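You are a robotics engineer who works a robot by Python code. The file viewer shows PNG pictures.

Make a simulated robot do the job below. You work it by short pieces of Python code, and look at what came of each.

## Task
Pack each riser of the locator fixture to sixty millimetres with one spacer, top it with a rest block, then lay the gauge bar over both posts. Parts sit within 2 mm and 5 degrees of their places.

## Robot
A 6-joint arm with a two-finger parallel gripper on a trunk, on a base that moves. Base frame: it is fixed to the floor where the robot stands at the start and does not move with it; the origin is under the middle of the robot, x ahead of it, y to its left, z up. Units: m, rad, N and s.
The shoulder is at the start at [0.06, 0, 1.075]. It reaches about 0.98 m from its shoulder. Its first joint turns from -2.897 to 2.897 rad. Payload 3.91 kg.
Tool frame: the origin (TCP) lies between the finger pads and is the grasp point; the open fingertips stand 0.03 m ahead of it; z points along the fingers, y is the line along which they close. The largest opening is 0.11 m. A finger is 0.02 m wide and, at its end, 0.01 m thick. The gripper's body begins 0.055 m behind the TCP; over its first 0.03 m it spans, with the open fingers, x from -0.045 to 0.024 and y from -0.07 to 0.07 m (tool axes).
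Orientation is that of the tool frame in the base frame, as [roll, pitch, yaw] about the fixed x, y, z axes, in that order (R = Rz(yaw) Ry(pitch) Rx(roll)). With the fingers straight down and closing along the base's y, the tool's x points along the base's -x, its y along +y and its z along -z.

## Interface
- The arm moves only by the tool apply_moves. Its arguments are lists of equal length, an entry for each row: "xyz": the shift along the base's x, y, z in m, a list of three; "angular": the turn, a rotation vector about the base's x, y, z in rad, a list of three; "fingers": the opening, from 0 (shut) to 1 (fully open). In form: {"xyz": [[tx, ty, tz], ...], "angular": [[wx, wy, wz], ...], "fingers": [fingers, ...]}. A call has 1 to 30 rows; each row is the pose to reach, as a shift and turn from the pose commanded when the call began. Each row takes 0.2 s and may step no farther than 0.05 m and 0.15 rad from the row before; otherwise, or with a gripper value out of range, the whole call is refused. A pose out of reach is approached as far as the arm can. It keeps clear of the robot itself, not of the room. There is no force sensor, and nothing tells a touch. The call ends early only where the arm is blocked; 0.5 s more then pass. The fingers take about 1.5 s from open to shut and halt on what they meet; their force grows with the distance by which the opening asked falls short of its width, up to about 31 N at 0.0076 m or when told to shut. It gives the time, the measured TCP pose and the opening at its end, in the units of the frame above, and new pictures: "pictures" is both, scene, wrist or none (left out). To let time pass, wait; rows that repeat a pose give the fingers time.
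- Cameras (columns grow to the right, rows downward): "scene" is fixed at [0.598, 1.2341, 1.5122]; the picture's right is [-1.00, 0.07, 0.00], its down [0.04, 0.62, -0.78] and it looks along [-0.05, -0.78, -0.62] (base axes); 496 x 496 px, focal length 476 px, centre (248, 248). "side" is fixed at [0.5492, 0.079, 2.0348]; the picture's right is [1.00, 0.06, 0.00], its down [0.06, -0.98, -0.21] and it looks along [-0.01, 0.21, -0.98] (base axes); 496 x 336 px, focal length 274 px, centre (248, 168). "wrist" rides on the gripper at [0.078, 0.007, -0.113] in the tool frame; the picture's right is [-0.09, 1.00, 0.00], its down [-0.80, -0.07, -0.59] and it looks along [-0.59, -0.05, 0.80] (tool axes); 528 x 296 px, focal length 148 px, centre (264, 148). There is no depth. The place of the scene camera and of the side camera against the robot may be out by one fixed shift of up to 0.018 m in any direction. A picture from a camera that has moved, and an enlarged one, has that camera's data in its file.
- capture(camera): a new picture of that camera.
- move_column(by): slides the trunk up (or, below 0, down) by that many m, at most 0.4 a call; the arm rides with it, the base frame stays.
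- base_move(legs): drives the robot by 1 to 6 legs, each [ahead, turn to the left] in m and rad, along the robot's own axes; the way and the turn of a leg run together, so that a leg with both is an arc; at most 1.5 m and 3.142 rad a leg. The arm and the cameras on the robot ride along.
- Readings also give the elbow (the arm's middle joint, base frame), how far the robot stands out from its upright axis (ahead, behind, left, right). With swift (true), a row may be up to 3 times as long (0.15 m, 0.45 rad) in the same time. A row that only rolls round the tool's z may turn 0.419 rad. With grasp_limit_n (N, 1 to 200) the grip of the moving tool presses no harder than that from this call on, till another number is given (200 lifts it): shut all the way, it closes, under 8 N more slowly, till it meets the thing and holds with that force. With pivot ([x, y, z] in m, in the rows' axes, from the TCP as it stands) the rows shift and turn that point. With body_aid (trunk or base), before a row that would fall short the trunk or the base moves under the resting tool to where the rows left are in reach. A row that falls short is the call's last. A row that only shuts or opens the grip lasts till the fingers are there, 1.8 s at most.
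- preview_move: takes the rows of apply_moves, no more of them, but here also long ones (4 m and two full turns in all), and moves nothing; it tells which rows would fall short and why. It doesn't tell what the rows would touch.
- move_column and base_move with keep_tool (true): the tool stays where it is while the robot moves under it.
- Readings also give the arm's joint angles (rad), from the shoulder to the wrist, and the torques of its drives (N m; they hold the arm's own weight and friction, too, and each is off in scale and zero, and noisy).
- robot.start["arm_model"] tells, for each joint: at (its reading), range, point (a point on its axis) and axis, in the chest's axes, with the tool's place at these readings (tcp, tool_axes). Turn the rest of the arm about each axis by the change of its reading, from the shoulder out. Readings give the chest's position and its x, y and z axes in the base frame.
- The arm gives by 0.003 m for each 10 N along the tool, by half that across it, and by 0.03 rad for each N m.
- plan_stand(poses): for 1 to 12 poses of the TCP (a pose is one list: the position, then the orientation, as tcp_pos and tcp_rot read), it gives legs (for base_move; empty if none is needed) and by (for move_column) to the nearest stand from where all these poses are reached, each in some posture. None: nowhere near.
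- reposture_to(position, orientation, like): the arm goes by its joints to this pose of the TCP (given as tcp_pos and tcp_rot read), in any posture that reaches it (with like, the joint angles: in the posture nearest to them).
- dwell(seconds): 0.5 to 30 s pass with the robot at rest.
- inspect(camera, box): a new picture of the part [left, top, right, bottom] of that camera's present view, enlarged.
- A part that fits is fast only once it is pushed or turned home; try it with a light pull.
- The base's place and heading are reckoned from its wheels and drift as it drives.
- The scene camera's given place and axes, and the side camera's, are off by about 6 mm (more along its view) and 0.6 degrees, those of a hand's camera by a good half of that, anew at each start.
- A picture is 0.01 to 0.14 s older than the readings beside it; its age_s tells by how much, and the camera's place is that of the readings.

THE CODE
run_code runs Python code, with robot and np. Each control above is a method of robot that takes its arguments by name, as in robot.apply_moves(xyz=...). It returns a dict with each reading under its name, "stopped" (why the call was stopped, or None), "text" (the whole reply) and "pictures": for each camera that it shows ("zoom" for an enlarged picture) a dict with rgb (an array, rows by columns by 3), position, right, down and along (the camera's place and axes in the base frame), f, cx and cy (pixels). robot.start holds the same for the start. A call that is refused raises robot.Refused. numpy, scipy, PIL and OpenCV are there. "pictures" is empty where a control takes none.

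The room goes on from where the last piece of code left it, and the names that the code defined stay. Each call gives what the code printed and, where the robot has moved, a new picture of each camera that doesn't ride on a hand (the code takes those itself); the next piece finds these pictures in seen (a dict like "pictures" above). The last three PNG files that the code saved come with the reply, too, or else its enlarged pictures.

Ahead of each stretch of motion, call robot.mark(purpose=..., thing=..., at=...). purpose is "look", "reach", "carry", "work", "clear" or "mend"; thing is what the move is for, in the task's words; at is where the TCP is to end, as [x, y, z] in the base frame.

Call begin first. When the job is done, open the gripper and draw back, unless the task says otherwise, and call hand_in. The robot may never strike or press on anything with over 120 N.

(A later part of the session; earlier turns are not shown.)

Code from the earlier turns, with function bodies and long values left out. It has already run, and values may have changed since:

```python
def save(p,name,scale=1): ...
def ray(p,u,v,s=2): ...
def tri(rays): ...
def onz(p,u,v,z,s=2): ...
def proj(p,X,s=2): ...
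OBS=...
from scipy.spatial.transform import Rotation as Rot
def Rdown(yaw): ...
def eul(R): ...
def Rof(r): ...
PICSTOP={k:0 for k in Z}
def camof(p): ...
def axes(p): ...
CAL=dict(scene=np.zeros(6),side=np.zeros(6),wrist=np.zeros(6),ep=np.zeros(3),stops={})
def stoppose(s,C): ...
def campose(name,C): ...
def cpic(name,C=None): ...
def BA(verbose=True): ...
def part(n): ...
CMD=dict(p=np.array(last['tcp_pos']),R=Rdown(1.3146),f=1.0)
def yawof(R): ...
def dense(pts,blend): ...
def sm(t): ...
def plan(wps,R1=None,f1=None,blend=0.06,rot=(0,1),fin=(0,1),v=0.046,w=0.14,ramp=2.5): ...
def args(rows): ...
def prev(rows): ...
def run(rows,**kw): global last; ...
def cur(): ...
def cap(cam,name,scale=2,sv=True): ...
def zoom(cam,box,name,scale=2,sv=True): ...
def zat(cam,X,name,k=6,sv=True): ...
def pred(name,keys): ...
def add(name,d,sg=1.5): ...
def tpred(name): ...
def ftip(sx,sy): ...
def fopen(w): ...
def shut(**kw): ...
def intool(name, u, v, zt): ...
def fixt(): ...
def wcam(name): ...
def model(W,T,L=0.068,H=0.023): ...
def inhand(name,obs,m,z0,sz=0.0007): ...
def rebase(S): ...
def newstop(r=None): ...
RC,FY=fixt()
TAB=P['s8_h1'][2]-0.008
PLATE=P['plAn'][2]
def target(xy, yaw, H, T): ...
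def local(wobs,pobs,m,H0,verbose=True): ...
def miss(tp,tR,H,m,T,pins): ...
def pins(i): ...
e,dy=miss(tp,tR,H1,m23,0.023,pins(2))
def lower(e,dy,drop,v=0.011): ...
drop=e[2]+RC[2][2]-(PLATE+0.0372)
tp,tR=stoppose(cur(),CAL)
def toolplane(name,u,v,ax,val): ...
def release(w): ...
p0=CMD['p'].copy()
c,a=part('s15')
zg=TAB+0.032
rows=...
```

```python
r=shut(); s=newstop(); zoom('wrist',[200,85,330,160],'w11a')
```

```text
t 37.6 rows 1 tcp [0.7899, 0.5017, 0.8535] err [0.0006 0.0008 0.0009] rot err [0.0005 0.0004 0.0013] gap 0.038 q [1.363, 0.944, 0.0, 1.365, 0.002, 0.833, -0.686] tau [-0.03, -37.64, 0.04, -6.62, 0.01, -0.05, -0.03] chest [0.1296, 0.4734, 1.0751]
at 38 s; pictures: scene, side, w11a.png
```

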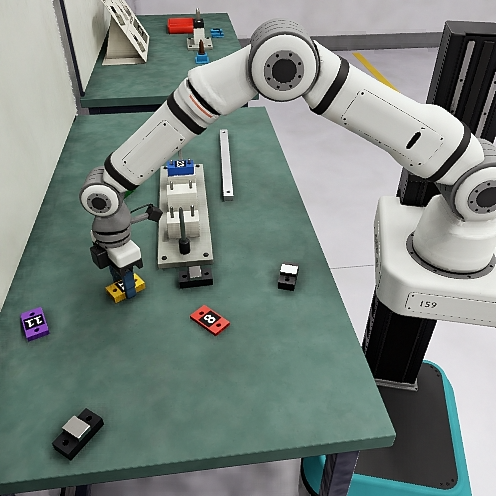

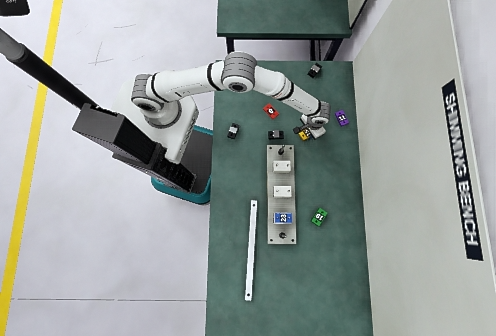

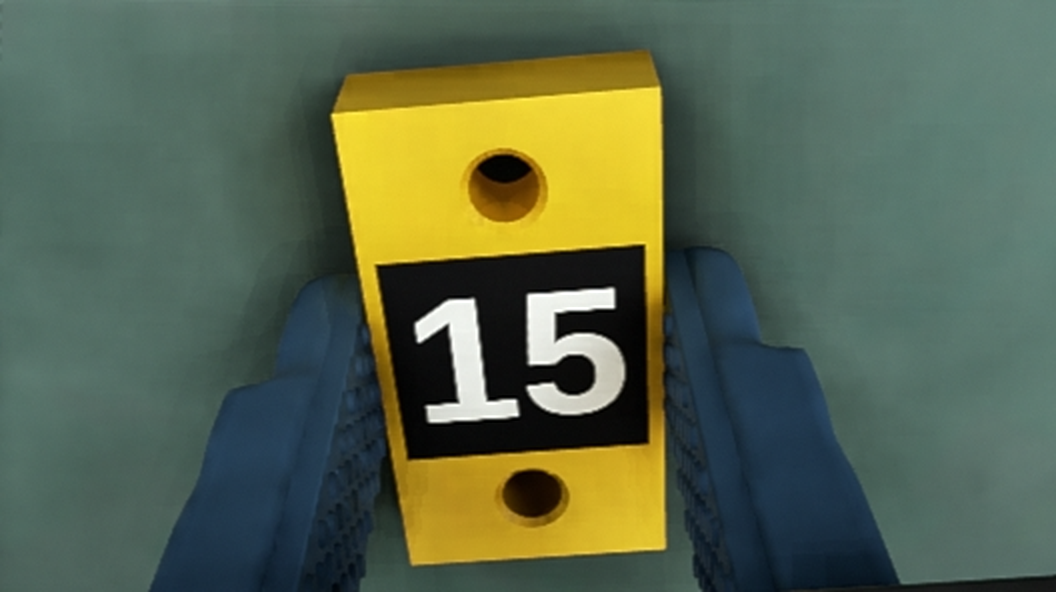

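```python
m15=model(0.0378,0.015)
H=inhand('w11a',dict(h1=(504,189),h2=(532,497),c1=(331,114),c2=(662,86),c3=(666,549),c4=(411,566),b1=(346,74),b2=(650,50)),m15,0.0175)
BIAS=np.array([0.0008,0.0])
xy,R,dz=target(RC[0],FY,H,0.015); xy=xy-BIAS; print(xy,dz)
p0=CMD['p'].copy(); zh=RC[0][2]+dz+0.014
robot.mark(purpose='carry',thing='15 mm spacer',at=[float(xy[0]),float(xy[1]),float(PLATE+0.045+dz)])
rows=plan([[p0[0],p0[1]-0.01,0.975],[0.765,0.335,0.975],[xy[0],xy[1],0.972],[xy[0],xy[1],zh]],R,0.0,blend=[0.07,0.06,0.014],rot=(0.15,0.8),v=0.038,ramp=4)
print(np.array([x[0] for x in rows]))
r=run(rows); s=newstop(); p=cap('wrist','w12',sv=False)
zoom('wrist',[200,55,370,165],'w12a'); pred('w12a',OBS)
zoom('wrist',[60,70,230,170],'w12b'); pred('w12b',OBS)
zat('scene',RC[0]+[0,0,0.01],'g12'); pred('g12',OBS)
```

```text
in hand [0.0018 0.     0.0174 0.0036 0.0033 0.0012] max res px 2.4856362887637147
[0.6762 0.3303] 0.03236240403578595
[[0.7893 0.5005 0.8574]
 [0.7893 0.4993 0.8716]
 [0.7893 0.4974 0.8952]
 [0.789  0.4925 0.928 ]
 [0.7863 0.4727 0.9596]
 [0.7811 0.4384 0.9739]
 [0.7753 0.401  0.975 ]
 [0.7658 0.3643 0.9749]
 [0.7404 0.3373 0.9741]
 [0.7078 0.332  0.9731]
 [0.6842 0.3307 0.9715]
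 [0.6763 0.3303 0.9607]
 [0.6762 0.3303 0.9559]]
t 40.7 rows 13 tcp [0.6766, 0.3296, 0.9552] err [ 0.0004 -0.0007 -0.0007] rot err [ 0.0038 -0.0028  0.001 ] gap 0.038 q [1.681, 0.627, 0.0, 1.667, 0.005, 0.846, -0.429] tau [-0.38, -34.12, -0.06, -7.45, 0.0, -0.08, -0.05] chest [0.1297, 0.4733, 1.075]
w12a {'postA_tip': (813, 418), 'p1n': (406, 240), 'p1f': (423, 431), 'boltAn': (752, 35), 'boltAf': (704, 356), 'plAf': (738, 387), 'r1_An': (497, 133), 'r1_Af': (503, 410), 'r1_Bn': (307, 150), 'r1_Bf': (348, 421), 'r2_An': (8, 182), 'r2_Af': (108, 450), 's15_h1': (849, 486), 's15_h2': (890, 561), 's15_c1': (890, 440), 's15_c2': (948, 556), 's15_c4': (787, 493), 'kA_h1': (1001, 23), 'kA_h2': (951, 207), 'kA_c2': (1001, 238), 'kA_c3': (883, 251)}
w12b {'p2n': (654, 221), 'p2f': (752, 420), 'p3n': (118, 264), 'p3f': (284, 452), 'boltBf': (254, 398), 'plBf': (256, 431), 'r2_An': (784, 112), 'r2_Af': (894, 406), 'r2_Bn': (578, 130), 'r2_Bf': (726, 419), 'r3_An': (331, 134), 'r3_Af': (512, 404), 'r3_Bn': (146, 151), 'r3_Bf': (358, 416)}
g12 {'postA_tip': (485, 556), 'p1n': (622, 531), 'p1f': (373, 548), 'p2n': (602, 232), 'p2f': (371, 247), 'boltBn': (689, 52), 'boltBf': (305, 75), 'plBn': (748, 36), 'plBf': (245, 65), 'r1_An': (705, 717), 'r1_Af': (321, 745), 'r1_Bn': (693, 589), 'r1_Bf': (321, 615), 'r2_An': (677, 377), 'r2_Af': (320, 402), 'r2_Bn': (667, 266), 'r2_Bf': (319, 289), 'r3_An': (659, 170), 'r3_Af': (330, 191), 'r3_Bn': (650, 72), 'r3_Bf': (330, 91)}
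at 41 s; pictures: scene, side, w12a.png, w12b.png, g12.png
```

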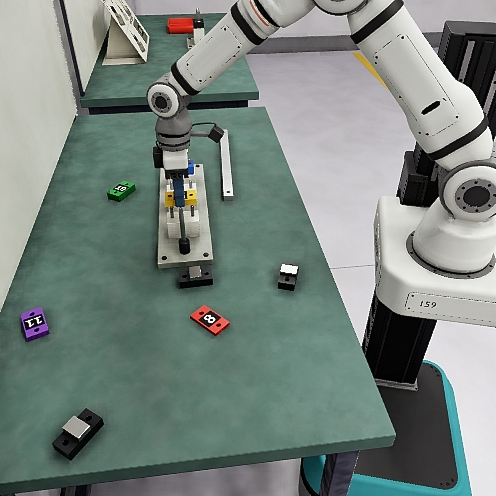

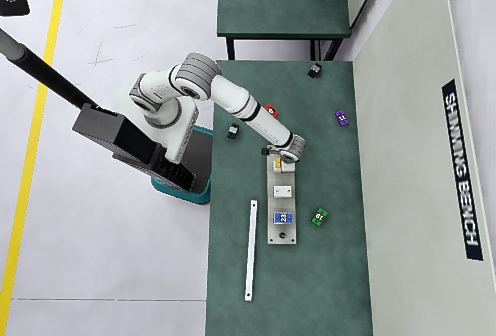

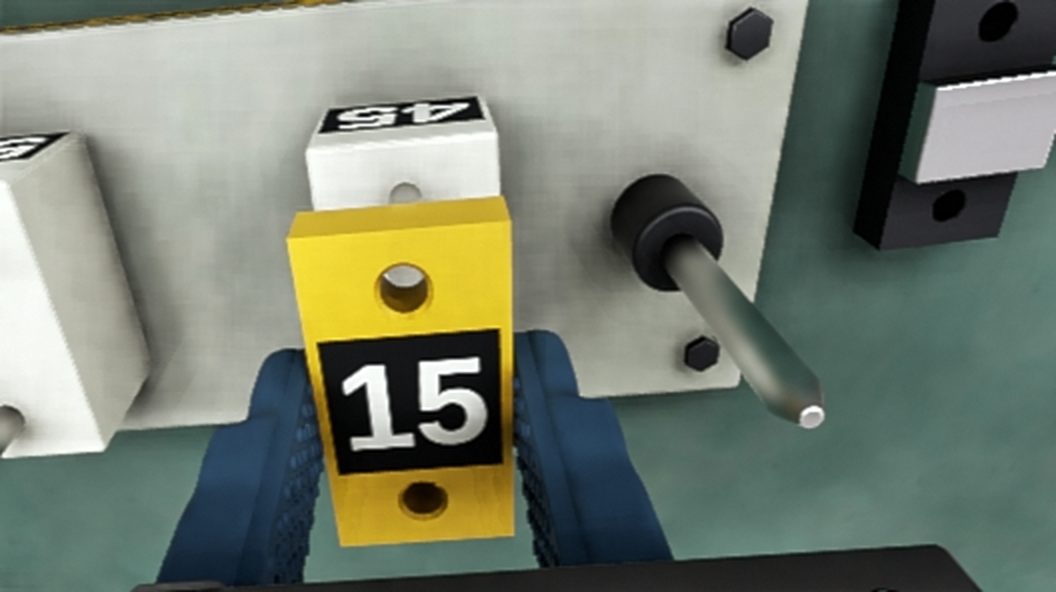

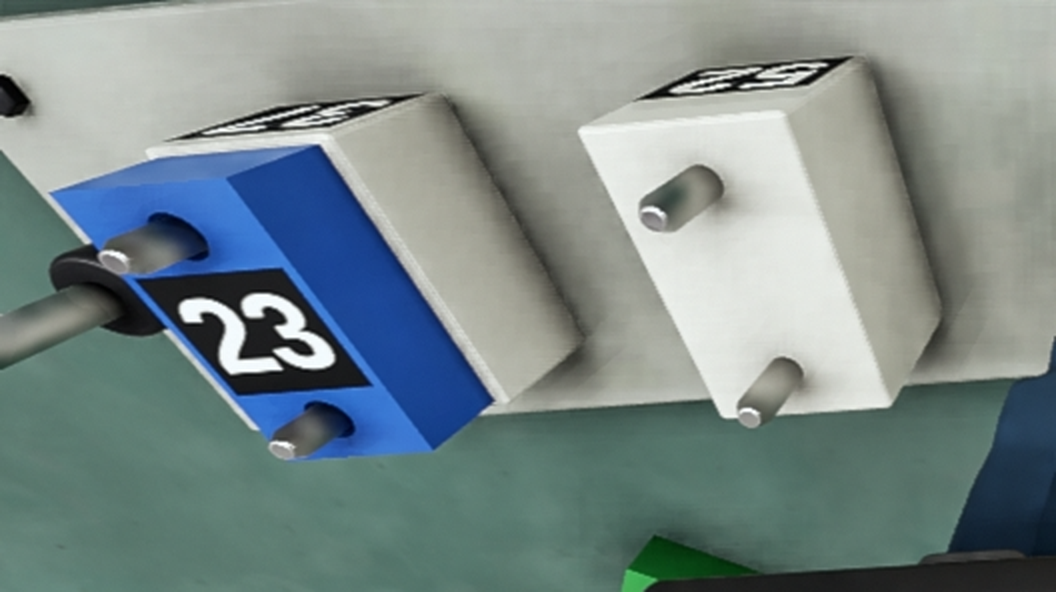

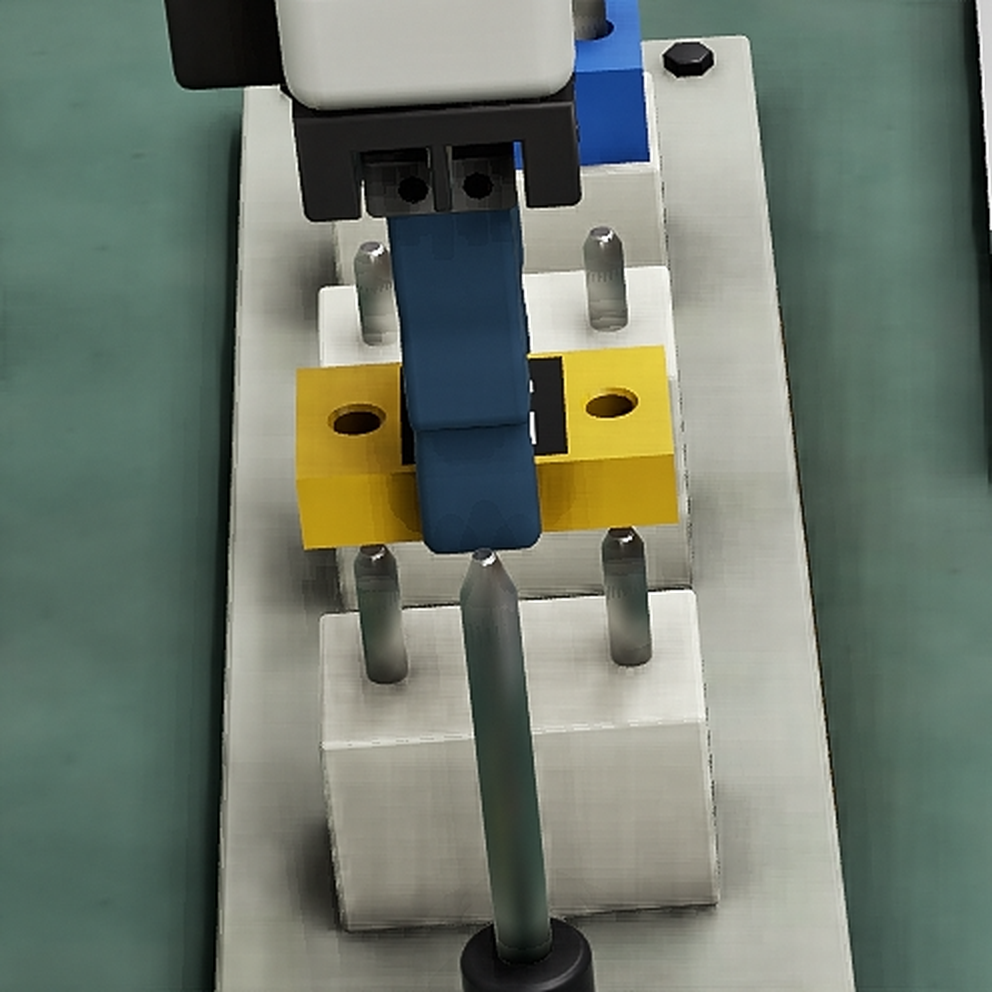

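```python
wo={'w12a':dict(postA_tip=(812,417),boltAn=(750,32),boltAf=(702,354),plAf=(738,387),r1_An=(497,132),r1_Bn=(306,149),r2_Af=(106,451),kA_h1=(998,20),kA_h2=(948,205),kA_c2=(998,237),kA_c3=(879,250)),
'w12b':dict(p2n=(653,218),p2f=(749,417),p3n=(114,262),p3f=(282,450),r2_An=(783,111),r2_Af=(891,407),r2_Bn=(578,129),r2_Bf=(724,418))}
po={'w12a':dict(h1=(404,287),h2=(423,499),c1=(287,238),c2=(510,219),c3=(514,535),c4=(340,547),b1=(297,212),b2=(503,196)),
'g12':dict(h1=(611,402),h2=(357,419),c2=(672,453),c3=(297,478),c1=(663,346),c4=(297,369),b2=(678,523),b3=(305,549))}
tp,tR,H1=local(wo,po,m15,H); e,dy=miss(tp,tR,H1,m15,0.015,pins(0))
if np.linalg.norm(e[:2])<0.0025:
    drop=e[2]+RC[0][2]-(PLATE+0.0452); print(drop)
    r=lower(e,dy,drop); s=newstop()
    zoom('wrist',[180,62,330,170],'w13a')
    zat('scene',RC[0]+[0,0,0.0],'g13')
```

```text
tool - cmd [ 0.0007 -0.      0.0003] [ 0.0033 -0.0001  0.0007] in hand [ 0.0015 -0.0001  0.0184 -0.0008 -0.0023  0.    ] max res 2.8
hole - pin [array([0.0003, 0.    , 0.0132]), array([0.0003, 0.0001, 0.0133])] yaw err 0.11 axis [ 0.0024  0.0043 -1.    ]
0.042188197474888445
t 42.2 rows 6 tcp [0.6762, 0.3303, 0.913] err [ 0.0003  0.0001 -0.0007] rot err [ 0.0038 -0.0028  0.0029] gap 0.038 q [1.679, 0.691, 0.0, 1.684, 0.005, 0.766, -0.429] tau [-0.36, -34.3, -0.09, -6.4, 0.06, -0.1, -0.1] chest [0.1298, 0.4734, 1.0751]
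at 42 s; pictures: scene, side, w13a.png, g13.png
```

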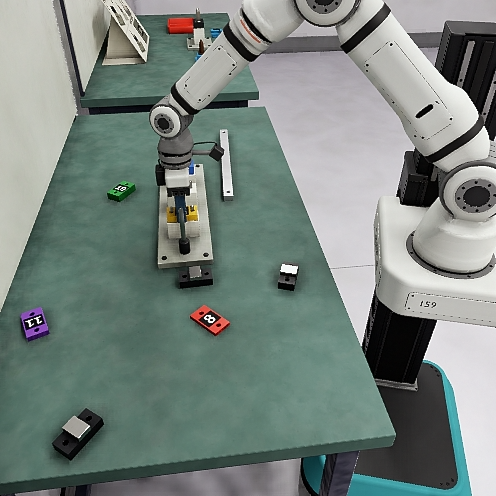

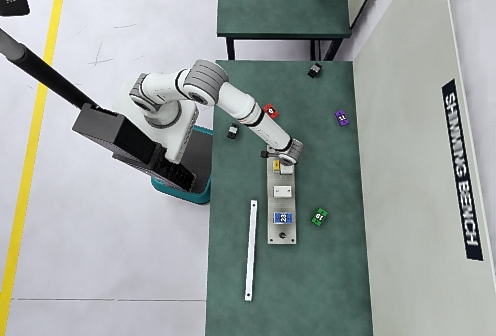

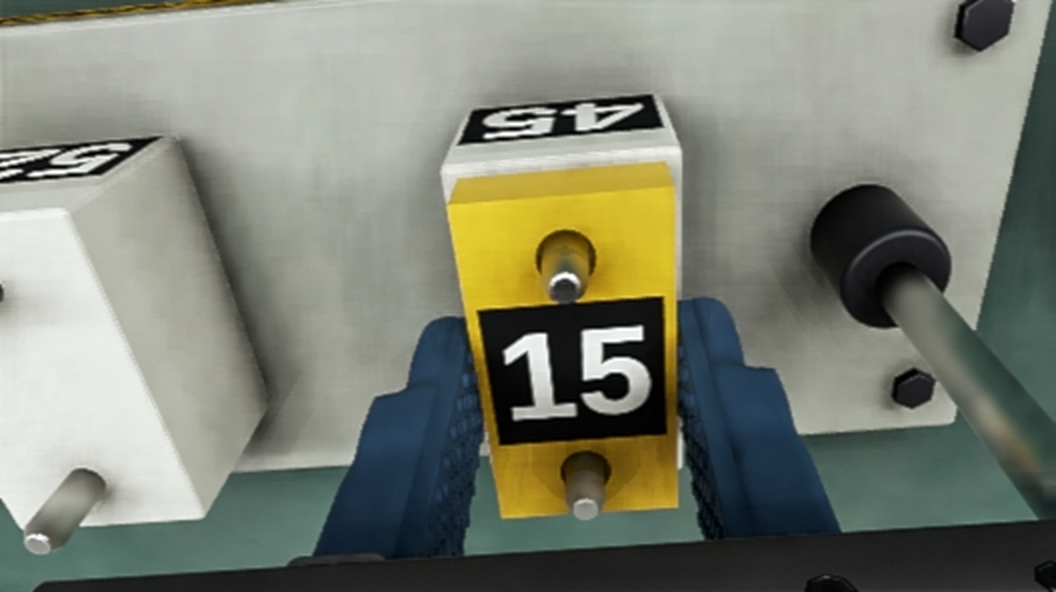

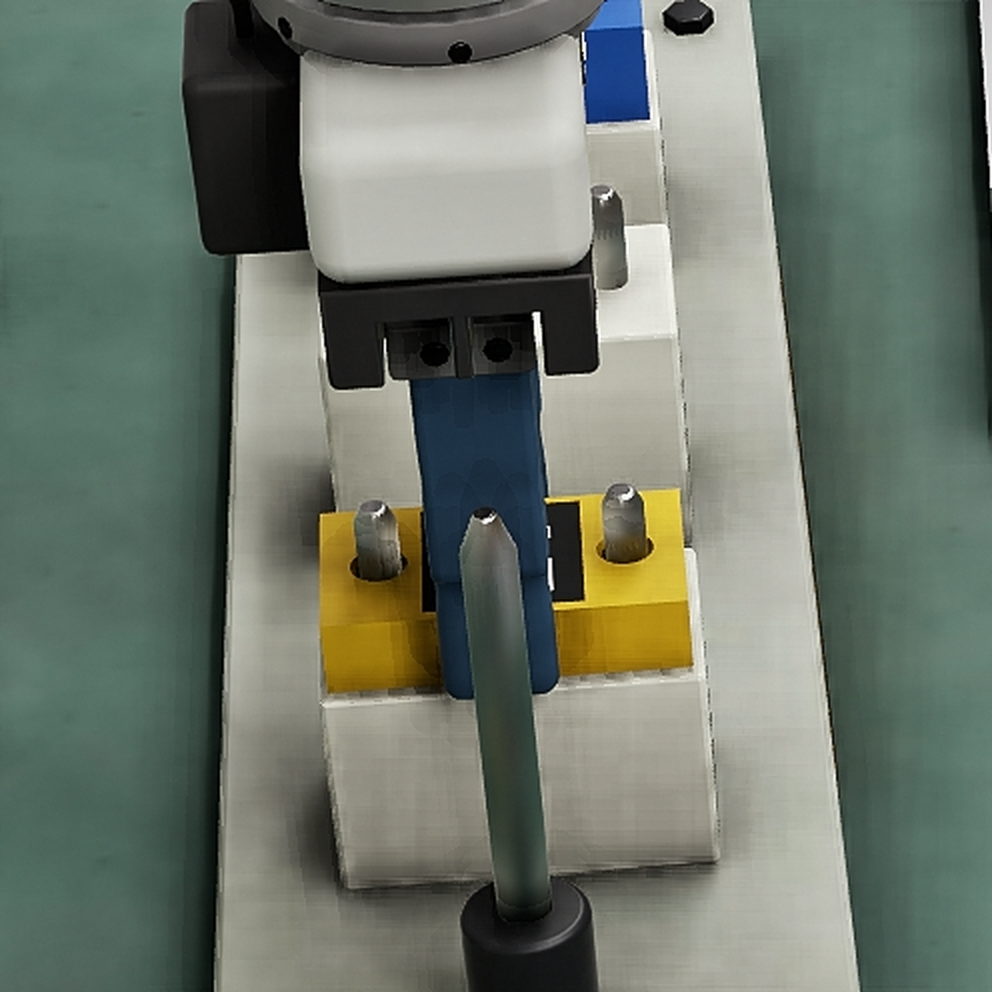

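```python
p0=CMD['p'].copy()
robot.mark(purpose='clear',thing='15 mm spacer',at=[float(p0[0]),float(p0[1]),1.0])
r=release(0.054)
c,a=part('s8'); zg=TAB+0.0308
robot.mark(purpose='reach',thing='8 mm spacer',at=[float(c[0]),float(c[1]),float(zg)])
rows=plan([[p0[0],p0[1],1.018],[0.648,0.46,1.012],[c[0],c[1],0.94],[c[0],c[1],zg]],Rdown(a),fopen(0.054),blend=[0.035,0.06,0.05],rot=(0.2,0.82),ramp=3,v=0.044)
print(prev(rows)); print(np.array([x[0] for x in rows]))
r=run(rows); s=newstop(); zoom('wrist',[200,80,330,155],'w14a'); pred('w14a',OBS); tpred('w14a')
zat('scene',c+[0,0,0.02],'g14'); tpred('g14')
```

```text
t 43.0 rows 1 tcp [0.676, 0.3303, 0.9128] err [ 0.0001  0.0001 -0.0009] rot err [ 0.0038 -0.0028  0.0029] gap 0.0545 q [1.679, 0.691, 0.0, 1.684, 0.005, 0.766, -0.429] tau [-0.18, -32.73, 0.03, -6.1, 0.06, -0.11, -0.08] chest [0.1296, 0.4733, 1.0751]
every row is in reach
[[0.6759 0.3302 0.9207]
 [0.6759 0.3302 0.9416]
 [0.6759 0.3302 0.9764]
 [0.6729 0.3444 1.0129]
 [0.6642 0.3848 1.0155]
 [0.6554 0.4255 1.0125]
 [0.6469 0.4654 1.0039]
 [0.6387 0.5036 0.9892]
 [0.631  0.5401 0.9705]
 [0.6236 0.575  0.949 ]
 [0.6191 0.596  0.9138]
 [0.6185 0.5988 0.8793]
 [0.6185 0.5988 0.8584]
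 [0.6185 0.5988 0.8514]]
t 46.2 rows 14 tcp [0.6187, 0.5988, 0.8506] err [ 0.0002 -0.     -0.0008] rot err [0.0033 0.001  0.004 ] gap 0.0545 q [1.176, 0.661, 0.0, 2.007, 0.003, 0.473, 0.929] tau [0.23, -29.47, -0.03, -4.72, 0.14, -0.15, -0.08] chest [0.1297, 0.4735, 1.0751]
w14a {'s8_h1': (503, 225), 's8_h2': (532, 526), 's8_c1': (339, 150), 's8_c2': (657, 124), 's8_c3': (663, 574), 's8_c4': (413, 592)}
w14a tips [(1, 1, [720.0, 286.0]), (1, -1, [312.0, 317.0]), (-1, 1, [717.0, 411.0]), (-1, -1, [337.0, 438.0])]
g14 tips [(1, 1, [418.0, 744.0]), (1, -1, [665.0, 548.0]), (-1, 1, [332.0, 682.0]), (-1, -1, [579.0, 490.0])]
at 46 s; pictures: scene, side, w14a.png, g14.png
```

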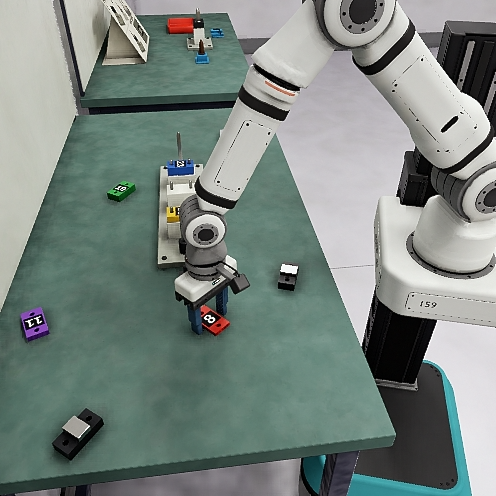

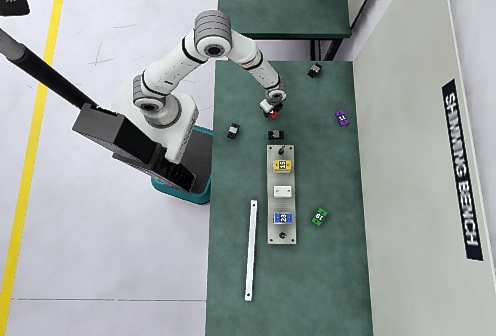

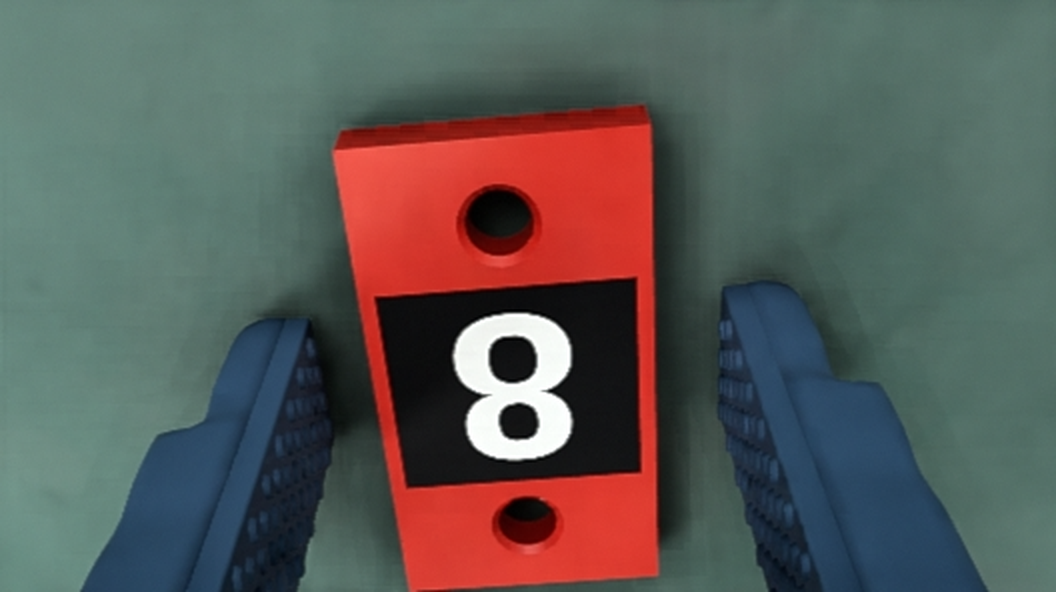

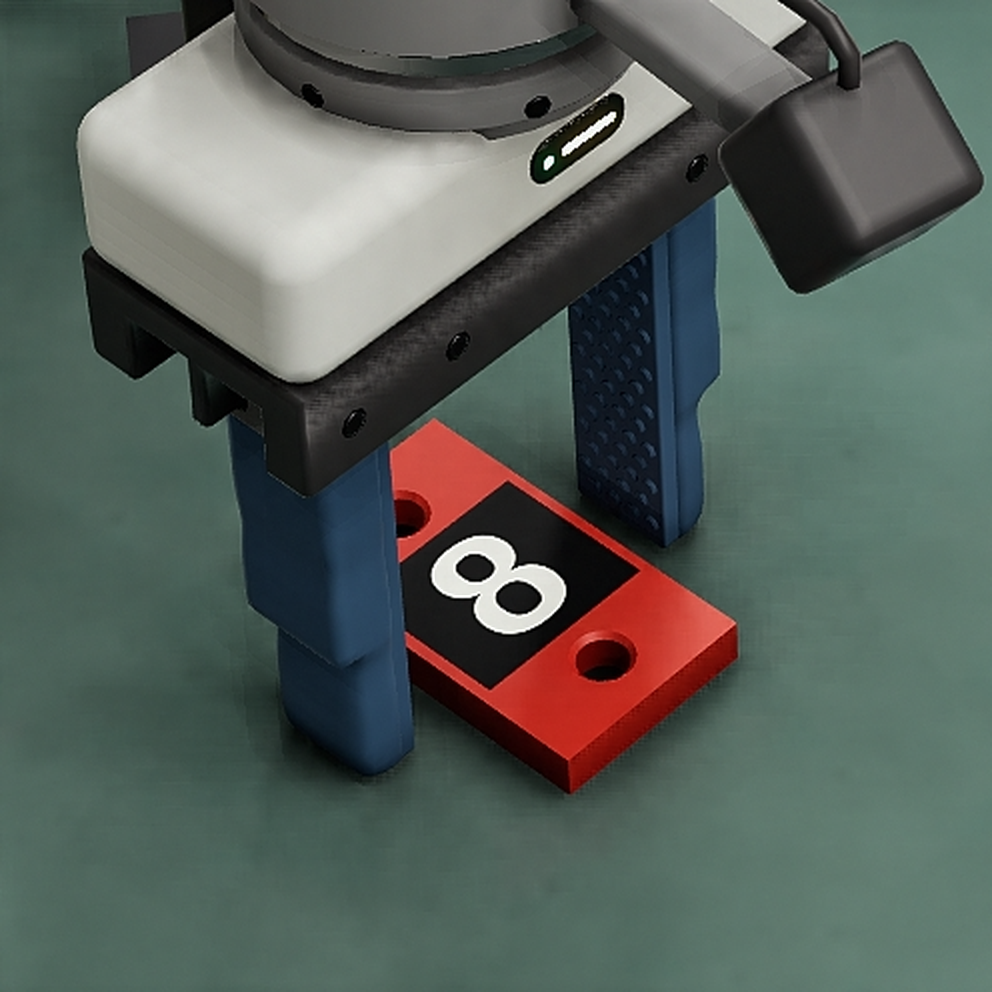

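```python
r=shut(); s=newstop(); zoom('wrist',[200,82,330,157],'w15a')
```

```text
t 47.5 rows 1 tcp [0.6184, 0.5988, 0.8506] err [-0.0001 -0.     -0.0008] rot err [0.0003 0.0011 0.001 ] gap 0.0377 q [1.176, 0.661, 0.0, 2.007, 0.003, 0.473, 0.93] tau [0.09, -28.47, -0.03, -4.98, 0.04, -0.06, -0.14] chest [0.1296, 0.4735, 1.0751]
at 48 s; pictures: scene, side, w15a.png
```

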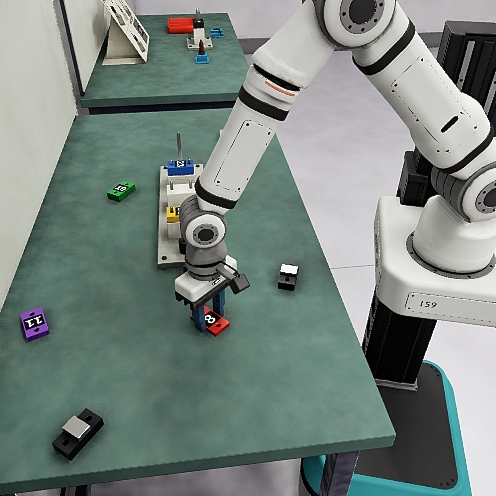

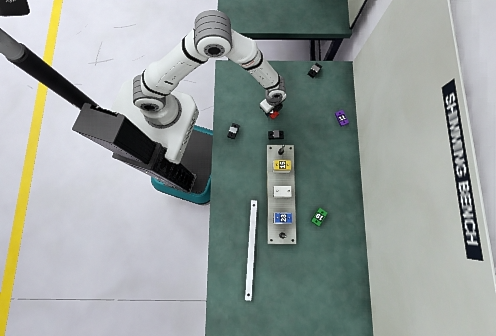

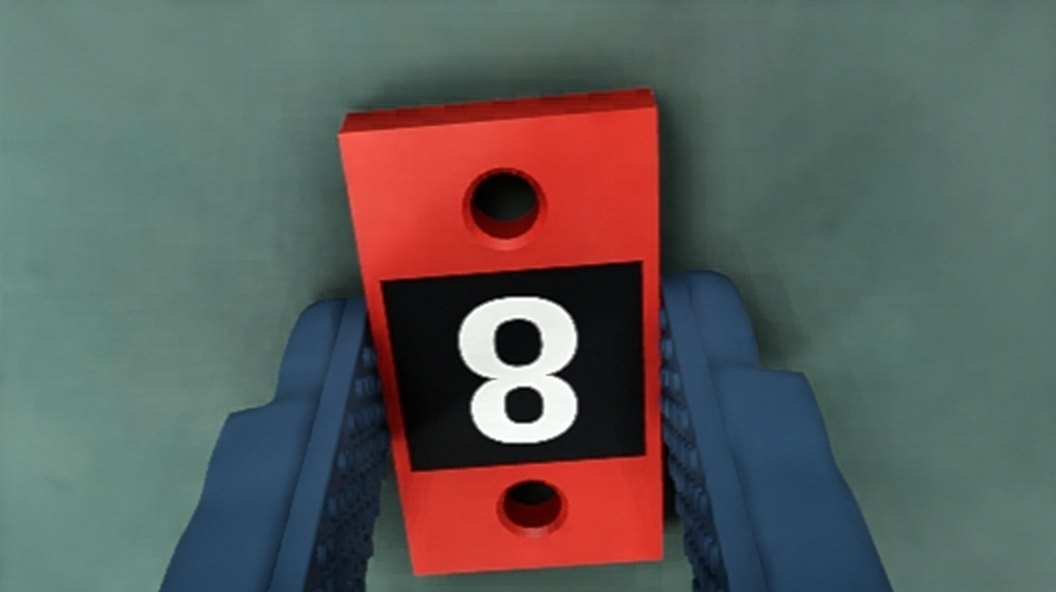

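```python
m8=model(0.0378,0.008)
H=inhand('w15a',dict(h1=(505,209),h2=(533,509),c1=(338,134),c2=(657,108),c3=(663,559),c4=(414,576),b1=(346,114),b2=(652,88)),m8,0.0232)
xy,R,dz=target(RC[1],FY,H,0.008); xy=xy-BIAS; print(xy,dz)
p0=CMD['p'].copy(); zh=RC[1][2]+dz+0.014
robot.mark(purpose='carry',thing='8 mm spacer',at=[float(xy[0]),float(xy[1]),float(PLATE+0.052+dz)])
rows=plan([[p0[0],p0[1]-0.01,0.955],[0.585,0.39,0.985],[xy[0],xy[1],0.975],[xy[0],xy[1],zh]],R,0.0,blend=[0.07,0.09,0.015],rot=(0.1,0.8),v=0.038,ramp=4)
print(np.array([x[0] for x in rows]))
r=run(rows); s=newstop()
zoom('wrist',[200,55,390,165],'w16a'); pred('w16a',OBS)
zoom('wrist',[110,65,260,165],'w16b'); pred('w16b',OBS)
zat('scene',RC[1]+[0,0,0.01],'g16'); pred('g16',OBS)
```

```text
in hand [ 0.0005 -0.      0.0223  0.0027  0.003   0.0003] max res px 1.5614473111713778
[0.6813 0.2206] 0.03028016459412069
[[0.6185 0.5984 0.8561]
 [0.6185 0.597  0.8703]
 [0.6185 0.5945 0.8938]
 [0.6172 0.5843 0.9251]
 [0.6133 0.5587 0.9522]
 [0.6075 0.5237 0.9648]
 [0.6013 0.4868 0.9704]
 [0.5966 0.4497 0.9756]
 [0.5971 0.412  0.9793]
 [0.6036 0.3748 0.9813]
 [0.6159 0.3391 0.9814]
 [0.6331 0.3054 0.98  ]
 [0.6517 0.2726 0.9781]
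 [0.6681 0.2438 0.9764]
 [0.6793 0.2241 0.9717]
 [0.6813 0.2206 0.9585]
 [0.6813 0.2206 0.9538]]
t 51.4 rows 17 tcp [0.6808, 0.2209, 0.9534] err [-0.0005  0.0003 -0.0004] rot err [-0.0004 -0.003   0.0019] gap 0.0377 q [1.841, 0.74, 0.0, 1.457, 0.0, 0.942, -0.586] tau [-0.24, -36.57, -0.09, -7.13, 0.0, -0.12, -0.01] chest [0.1296, 0.4733, 1.0751]
w16a {'p1n': (904, 206), 'p1f': (840, 408), 'p2n': (352, 250), 'p2f': (369, 441), 'boltAf': (1007, 338), 'plAf': (1025, 371), 'r1_An': (952, 99), 'r1_Af': (858, 390), 'r1_Bn': (749, 117), 'r1_Bf': (695, 402), 'r2_An': (447, 150), 'r2_Af': (453, 431), 'r2_Bn': (248, 167), 'r2_Bf': (292, 443), 'r3_Af': (68, 430), 's15_c4': (1045, 480)}
w16b {'p2n': (985, 216), 'p2f': (1004, 426), 'p3n': (415, 261), 'p3f': (511, 459), 'boltBn': (168, 95), 'boltBf': (356, 410), 'plBn': (85, 31), 'plBf': (343, 445), 'r2_Bn': (872, 124), 'r2_Bf': (920, 428), 'r3_An': (575, 132), 'r3_Af': (673, 413), 'r3_Bn': (380, 150), 'r3_Bf': (512, 426)}
g16 {'postA_tip': (497, 854), 'p1n': (634, 830), 'p1f': (385, 847), 'p2n': (614, 531), 'p2f': (383, 546), 'p3n': (597, 273), 'p3f': (383, 285), 'boltBn': (701, 351), 'boltBf': (317, 374), 'plBn': (760, 335), 'plBf': (257, 364), 'r1_Bn': (705, 888), 'r1_Bf': (333, 914), 'r2_An': (689, 675), 'r2_Af': (332, 700), 'r2_Bn': (679, 565), 'r2_Bf': (331, 588), 'r3_An': (671, 469), 'r3_Af': (342, 489), 'r3_Bn': (662, 371), 'r3_Bf': (342, 390)}
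at 51 s; pictures: scene, side, w16a.png, w16b.png, g16.png
```

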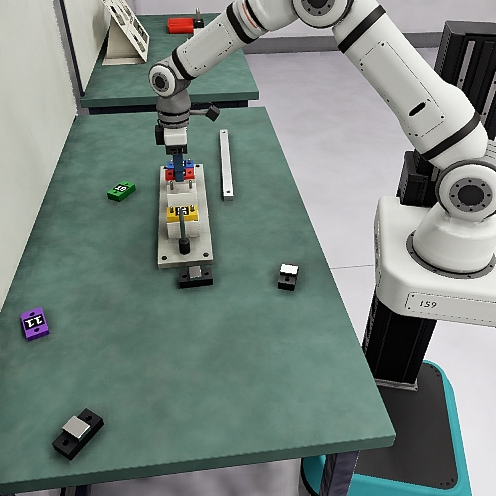

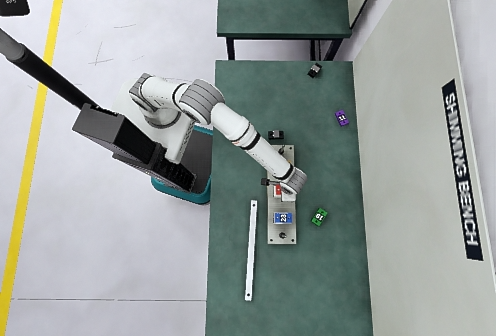

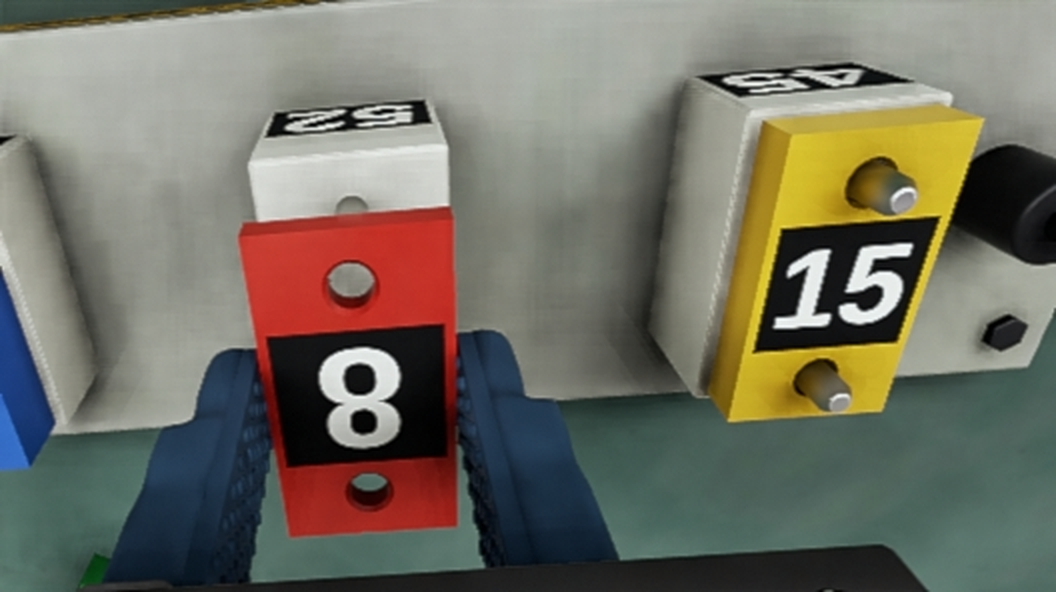

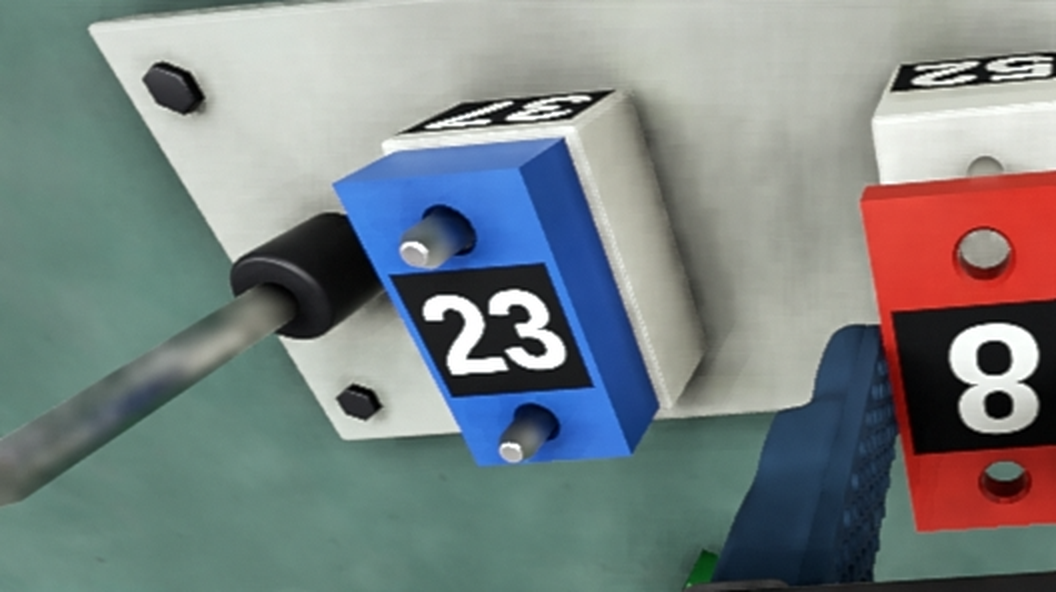

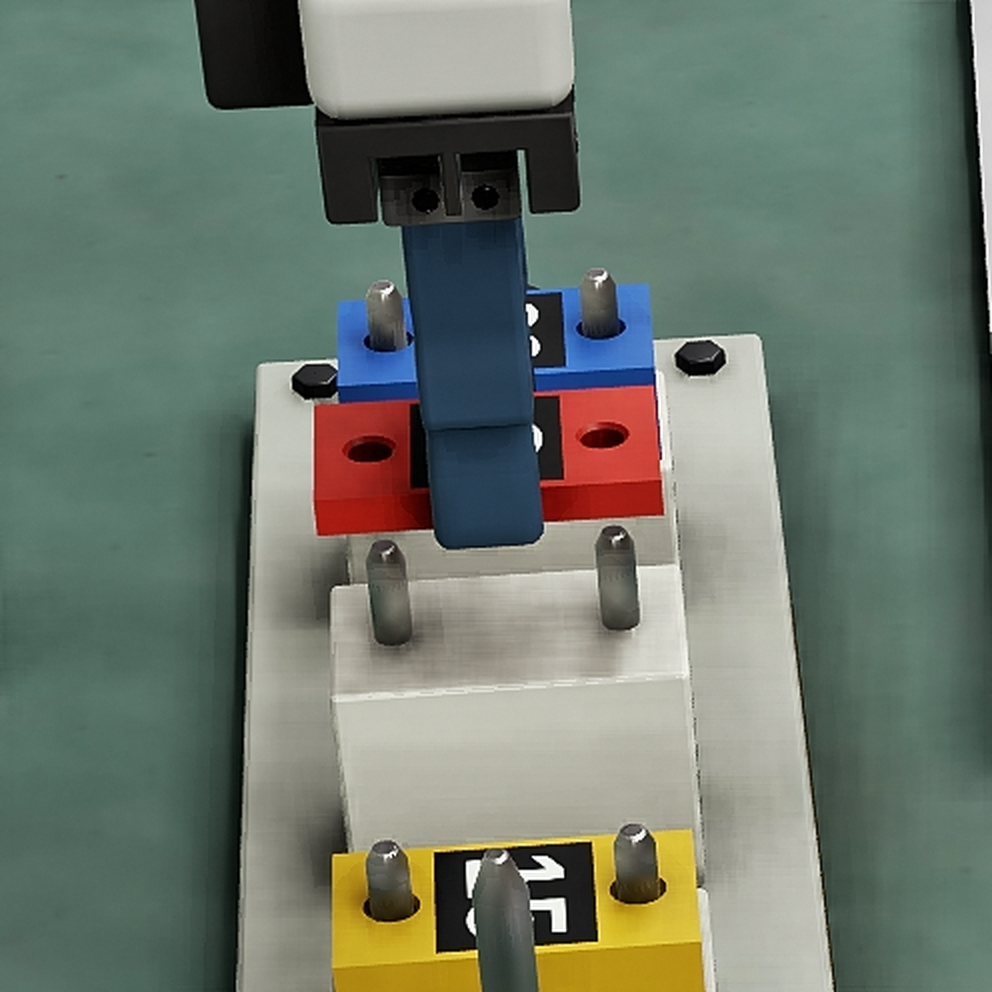

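```python
wo={'w16a':dict(p1n=(903,200),p1f=(838,403),boltAf=(1005,333),plAf=(1026,367),r1_An=(951,93),r1_Bn=(748,111),r2_An=(446,144),r2_Bn=(248,160)),
'w16b':dict(p3n=(414,253),p3f=(512,452),boltBn=(171,87),boltBf=(357,403),plBn=(88,25),plBf=(343,440),r2_Bn=(872,117),r3_An=(575,125),r3_Bn=(381,142))}
po={'w16a':dict(h1=(351,285),h2=(369,490),c1=(238,237),c2=(454,219),c3=(457,525),c4=(290,537),b1=(244,223),b2=(451,206)),
'g16':dict(h1=(603,435),h2=(369,449),c2=(661,479),c3=(315,501),c1=(653,386),c4=(314,406),b2=(663,515),b3=(318,536))}
tp,tR,H1=local(wo,po,m8,H); e,dy=miss(tp,tR,H1,m8,0.008,pins(1))
if np.linalg.norm(e[:2])<0.0025:
    drop=e[2]+RC[1][2]-(PLATE+0.0522); print(drop)
    r=lower(e,dy,drop); s=newstop()
    zoom('wrist',[180,62,330,170],'w17a')
    zat('scene',RC[1]+[0,0,0.0],'g17')
```

```text
tool - cmd [0.001  0.0003 0.0012] [-0.0021 -0.0023  0.0016] in hand [ 0.0002 -0.      0.0233 -0.0001  0.0009  0.0007] max res 1.9
hole - pin [array([0.0006, 0.0002, 0.0142]), array([0.0006, 0.0002, 0.0142])] yaw err 0.06 axis [ 0.0013 -0.002  -1.    ]
0.03607991758629492
t 52.8 rows 6 tcp [0.6811, 0.221, 0.9181] err [0.0004 0.0006 0.0004] rot err [-0.0004 -0.003   0.003 ] gap 0.0377 q [1.843, 0.787, 0.0, 1.477, 0.0, 0.874, -0.588] tau [-0.48, -33.51, -0.13, -5.73, -0.06, 0.26, 0.01] chest [0.1296, 0.4732, 1.0752]
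at 53 s; pictures: scene, side, w17a.png, g17.png
```

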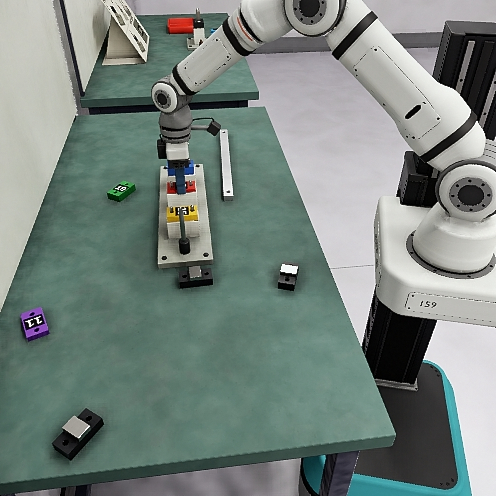

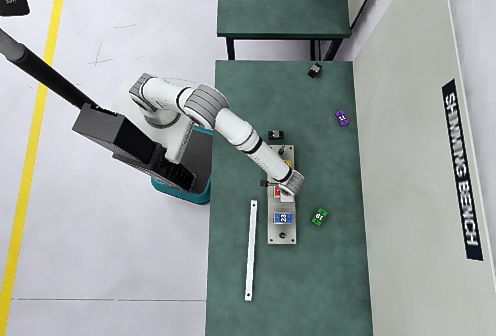

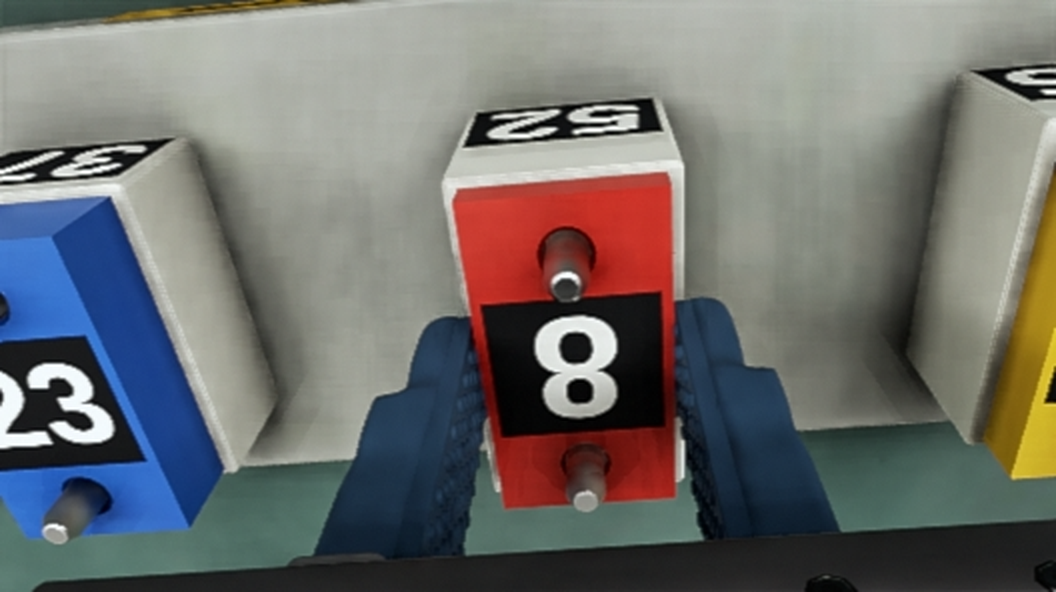

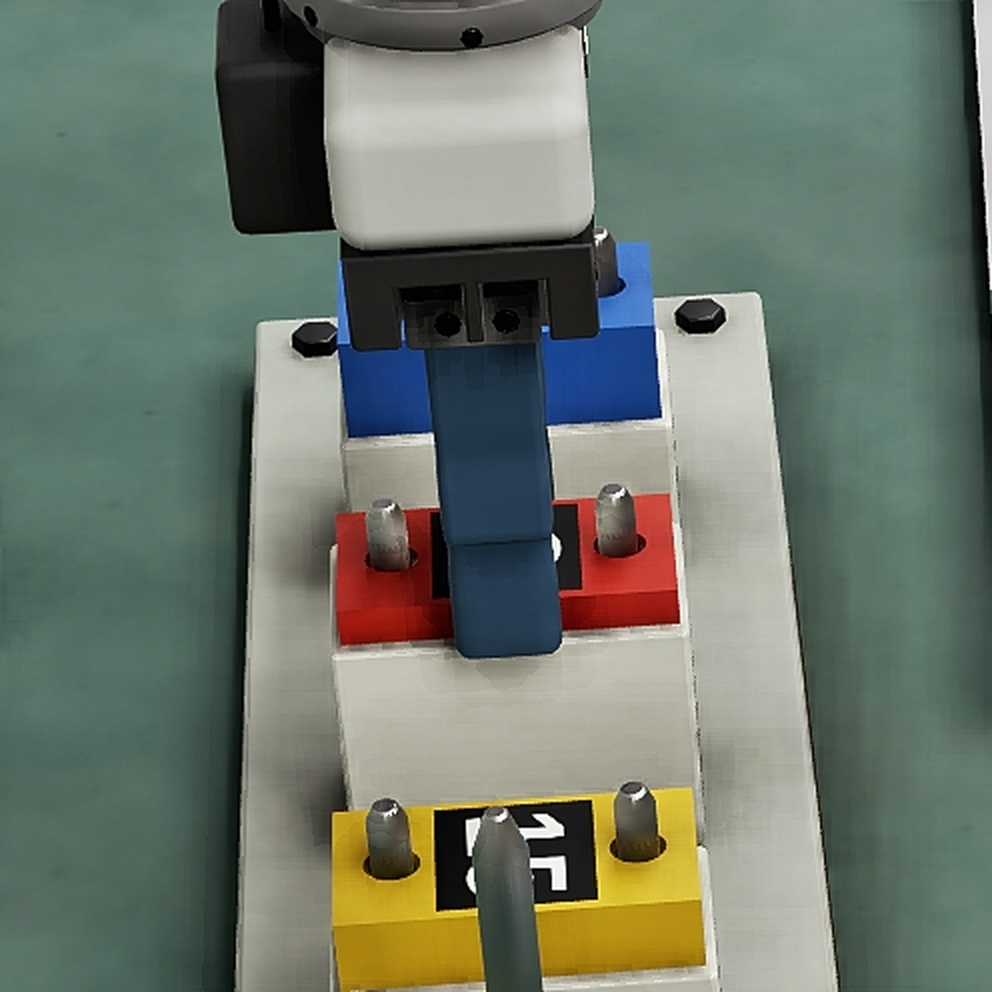

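```python
for nm,o in {'kA':[('a4',251,145),('b4',773,508)],'kA2':[('a4',404,257),('b4',706,425)],'kB':[('a6',391,296),('b4',254,459)],'kB2':[('a6',560,410),('b4',195,377)],'kC':[('a8',436,286),('b7',509,263)],'kC2':[('a8',487,558),('b7',475,176)]}.items():
    print(nm,'pad top over bench',tri([ray(cpic(n),u,v) for n,u,v in o])[0][2]-TAB)
print(part('kA')[0][2]-TAB,part('bar')[0][2]-TAB)
p0=CMD['p'].copy()
robot.mark(purpose='clear',thing='8 mm spacer',at=[float(p0[0]),float(p0[1]),0.97])
r=release(0.050)
c,a=part('kA'); zg=TAB+0.032
robot.mark(purpose='reach',thing='rest block',at=[float(c[0]),float(c[1]),float(zg)])
rows=plan([[p0[0],p0[1],0.98],[0.605,0.385,0.98],[c[0],c[1],0.965],[c[0],c[1],zg]],Rdown(a),fopen(0.050),blend=[0.03,0.06,0.035],rot=(0.1,0.7),ramp=3,v=0.042)
print(prev(rows)); print(np.array([x[0] for x in rows]))
r=run(rows); s=newstop(); zoom('wrist',[200,85,330,160],'w18a'); pred('w18a',OBS); tpred('w18a')
zat('scene',c+[0,0,0.02],'g18'); tpred('g18')
```

```text
kA pad top over bench 0.02705398052955732
kA2 pad top over bench 0.02720179516019028
kB pad top over bench 0.02768943250306688
kB2 pad top over bench 0.027284697491705923
kC pad top over bench 0.027865673038072858
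kC2 pad top over bench 0.027599581253988648
0.017984311179672474 0.016009389046782285
t 53.6 rows 1 tcp [0.68, 0.2206, 0.9167] err [-0.0007  0.0002 -0.001 ] rot err [ 0.0006 -0.001   0.003 ] gap 0.0507 q [1.843, 0.789, 0.0, 1.477, 0.0, 0.874, -0.588] tau [-0.13, -35.79, -0.12, -6.48, -0.01, -0.16, -0.05] chest [0.1296, 0.4733, 1.075]
every row is in reach
[[0.6807 0.2204 0.9243]
 [0.6807 0.2204 0.944 ]
 [0.6767 0.229  0.9742]
 [0.6608 0.2637 0.98  ]
 [0.6443 0.2996 0.98  ]
 [0.6278 0.3355 0.98  ]
 [0.6173 0.3734 0.9788]
 [0.619  0.4125 0.9754]
 [0.6324 0.4492 0.9702]
 [0.6451 0.4789 0.9507]
 [0.6468 0.4828 0.9119]
 [0.6468 0.4828 0.879 ]
 [0.6468 0.4828 0.8592]
 [0.6468 0.4828 0.8526]]
t 56.9 rows 14 tcp [0.6477, 0.4826, 0.8528] err [ 0.0009 -0.0002  0.0002] rot err [ 0.0008 -0.0019 -0.0003] gap 0.0507 q [1.414, 0.695, 0.0, 1.92, 0.0, 0.525, -0.202] tau [-0.21, -30.59, -0.15, -4.87, 0.02, -0.17, -0.06] chest [0.1297, 0.4734, 1.0751]
w18a {'plAn': (72, 71), 'kA_h1': (507, 212), 'kA_h2': (533, 519), 'kA_c1': (648, 107), 'kA_c2': (654, 572), 'kA_c3': (426, 584), 'kA_c4': (349, 129)}
w18a tips [(1, 1, [706.0, 248.0]), (1, -1, [326.0, 277.0]), (-1, 1, [704.0, 372.0]), (-1, -1, [350.0, 397.0])]
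g18 tips [(1, 1, [575.0, 745.0]), (1, -1, [546.0, 548.0]), (-1, 1, [462.0, 758.0]), (-1, -1, [438.0, 560.0])]
at 57 s; pictures: scene, side, w18a.png, g18.png
```

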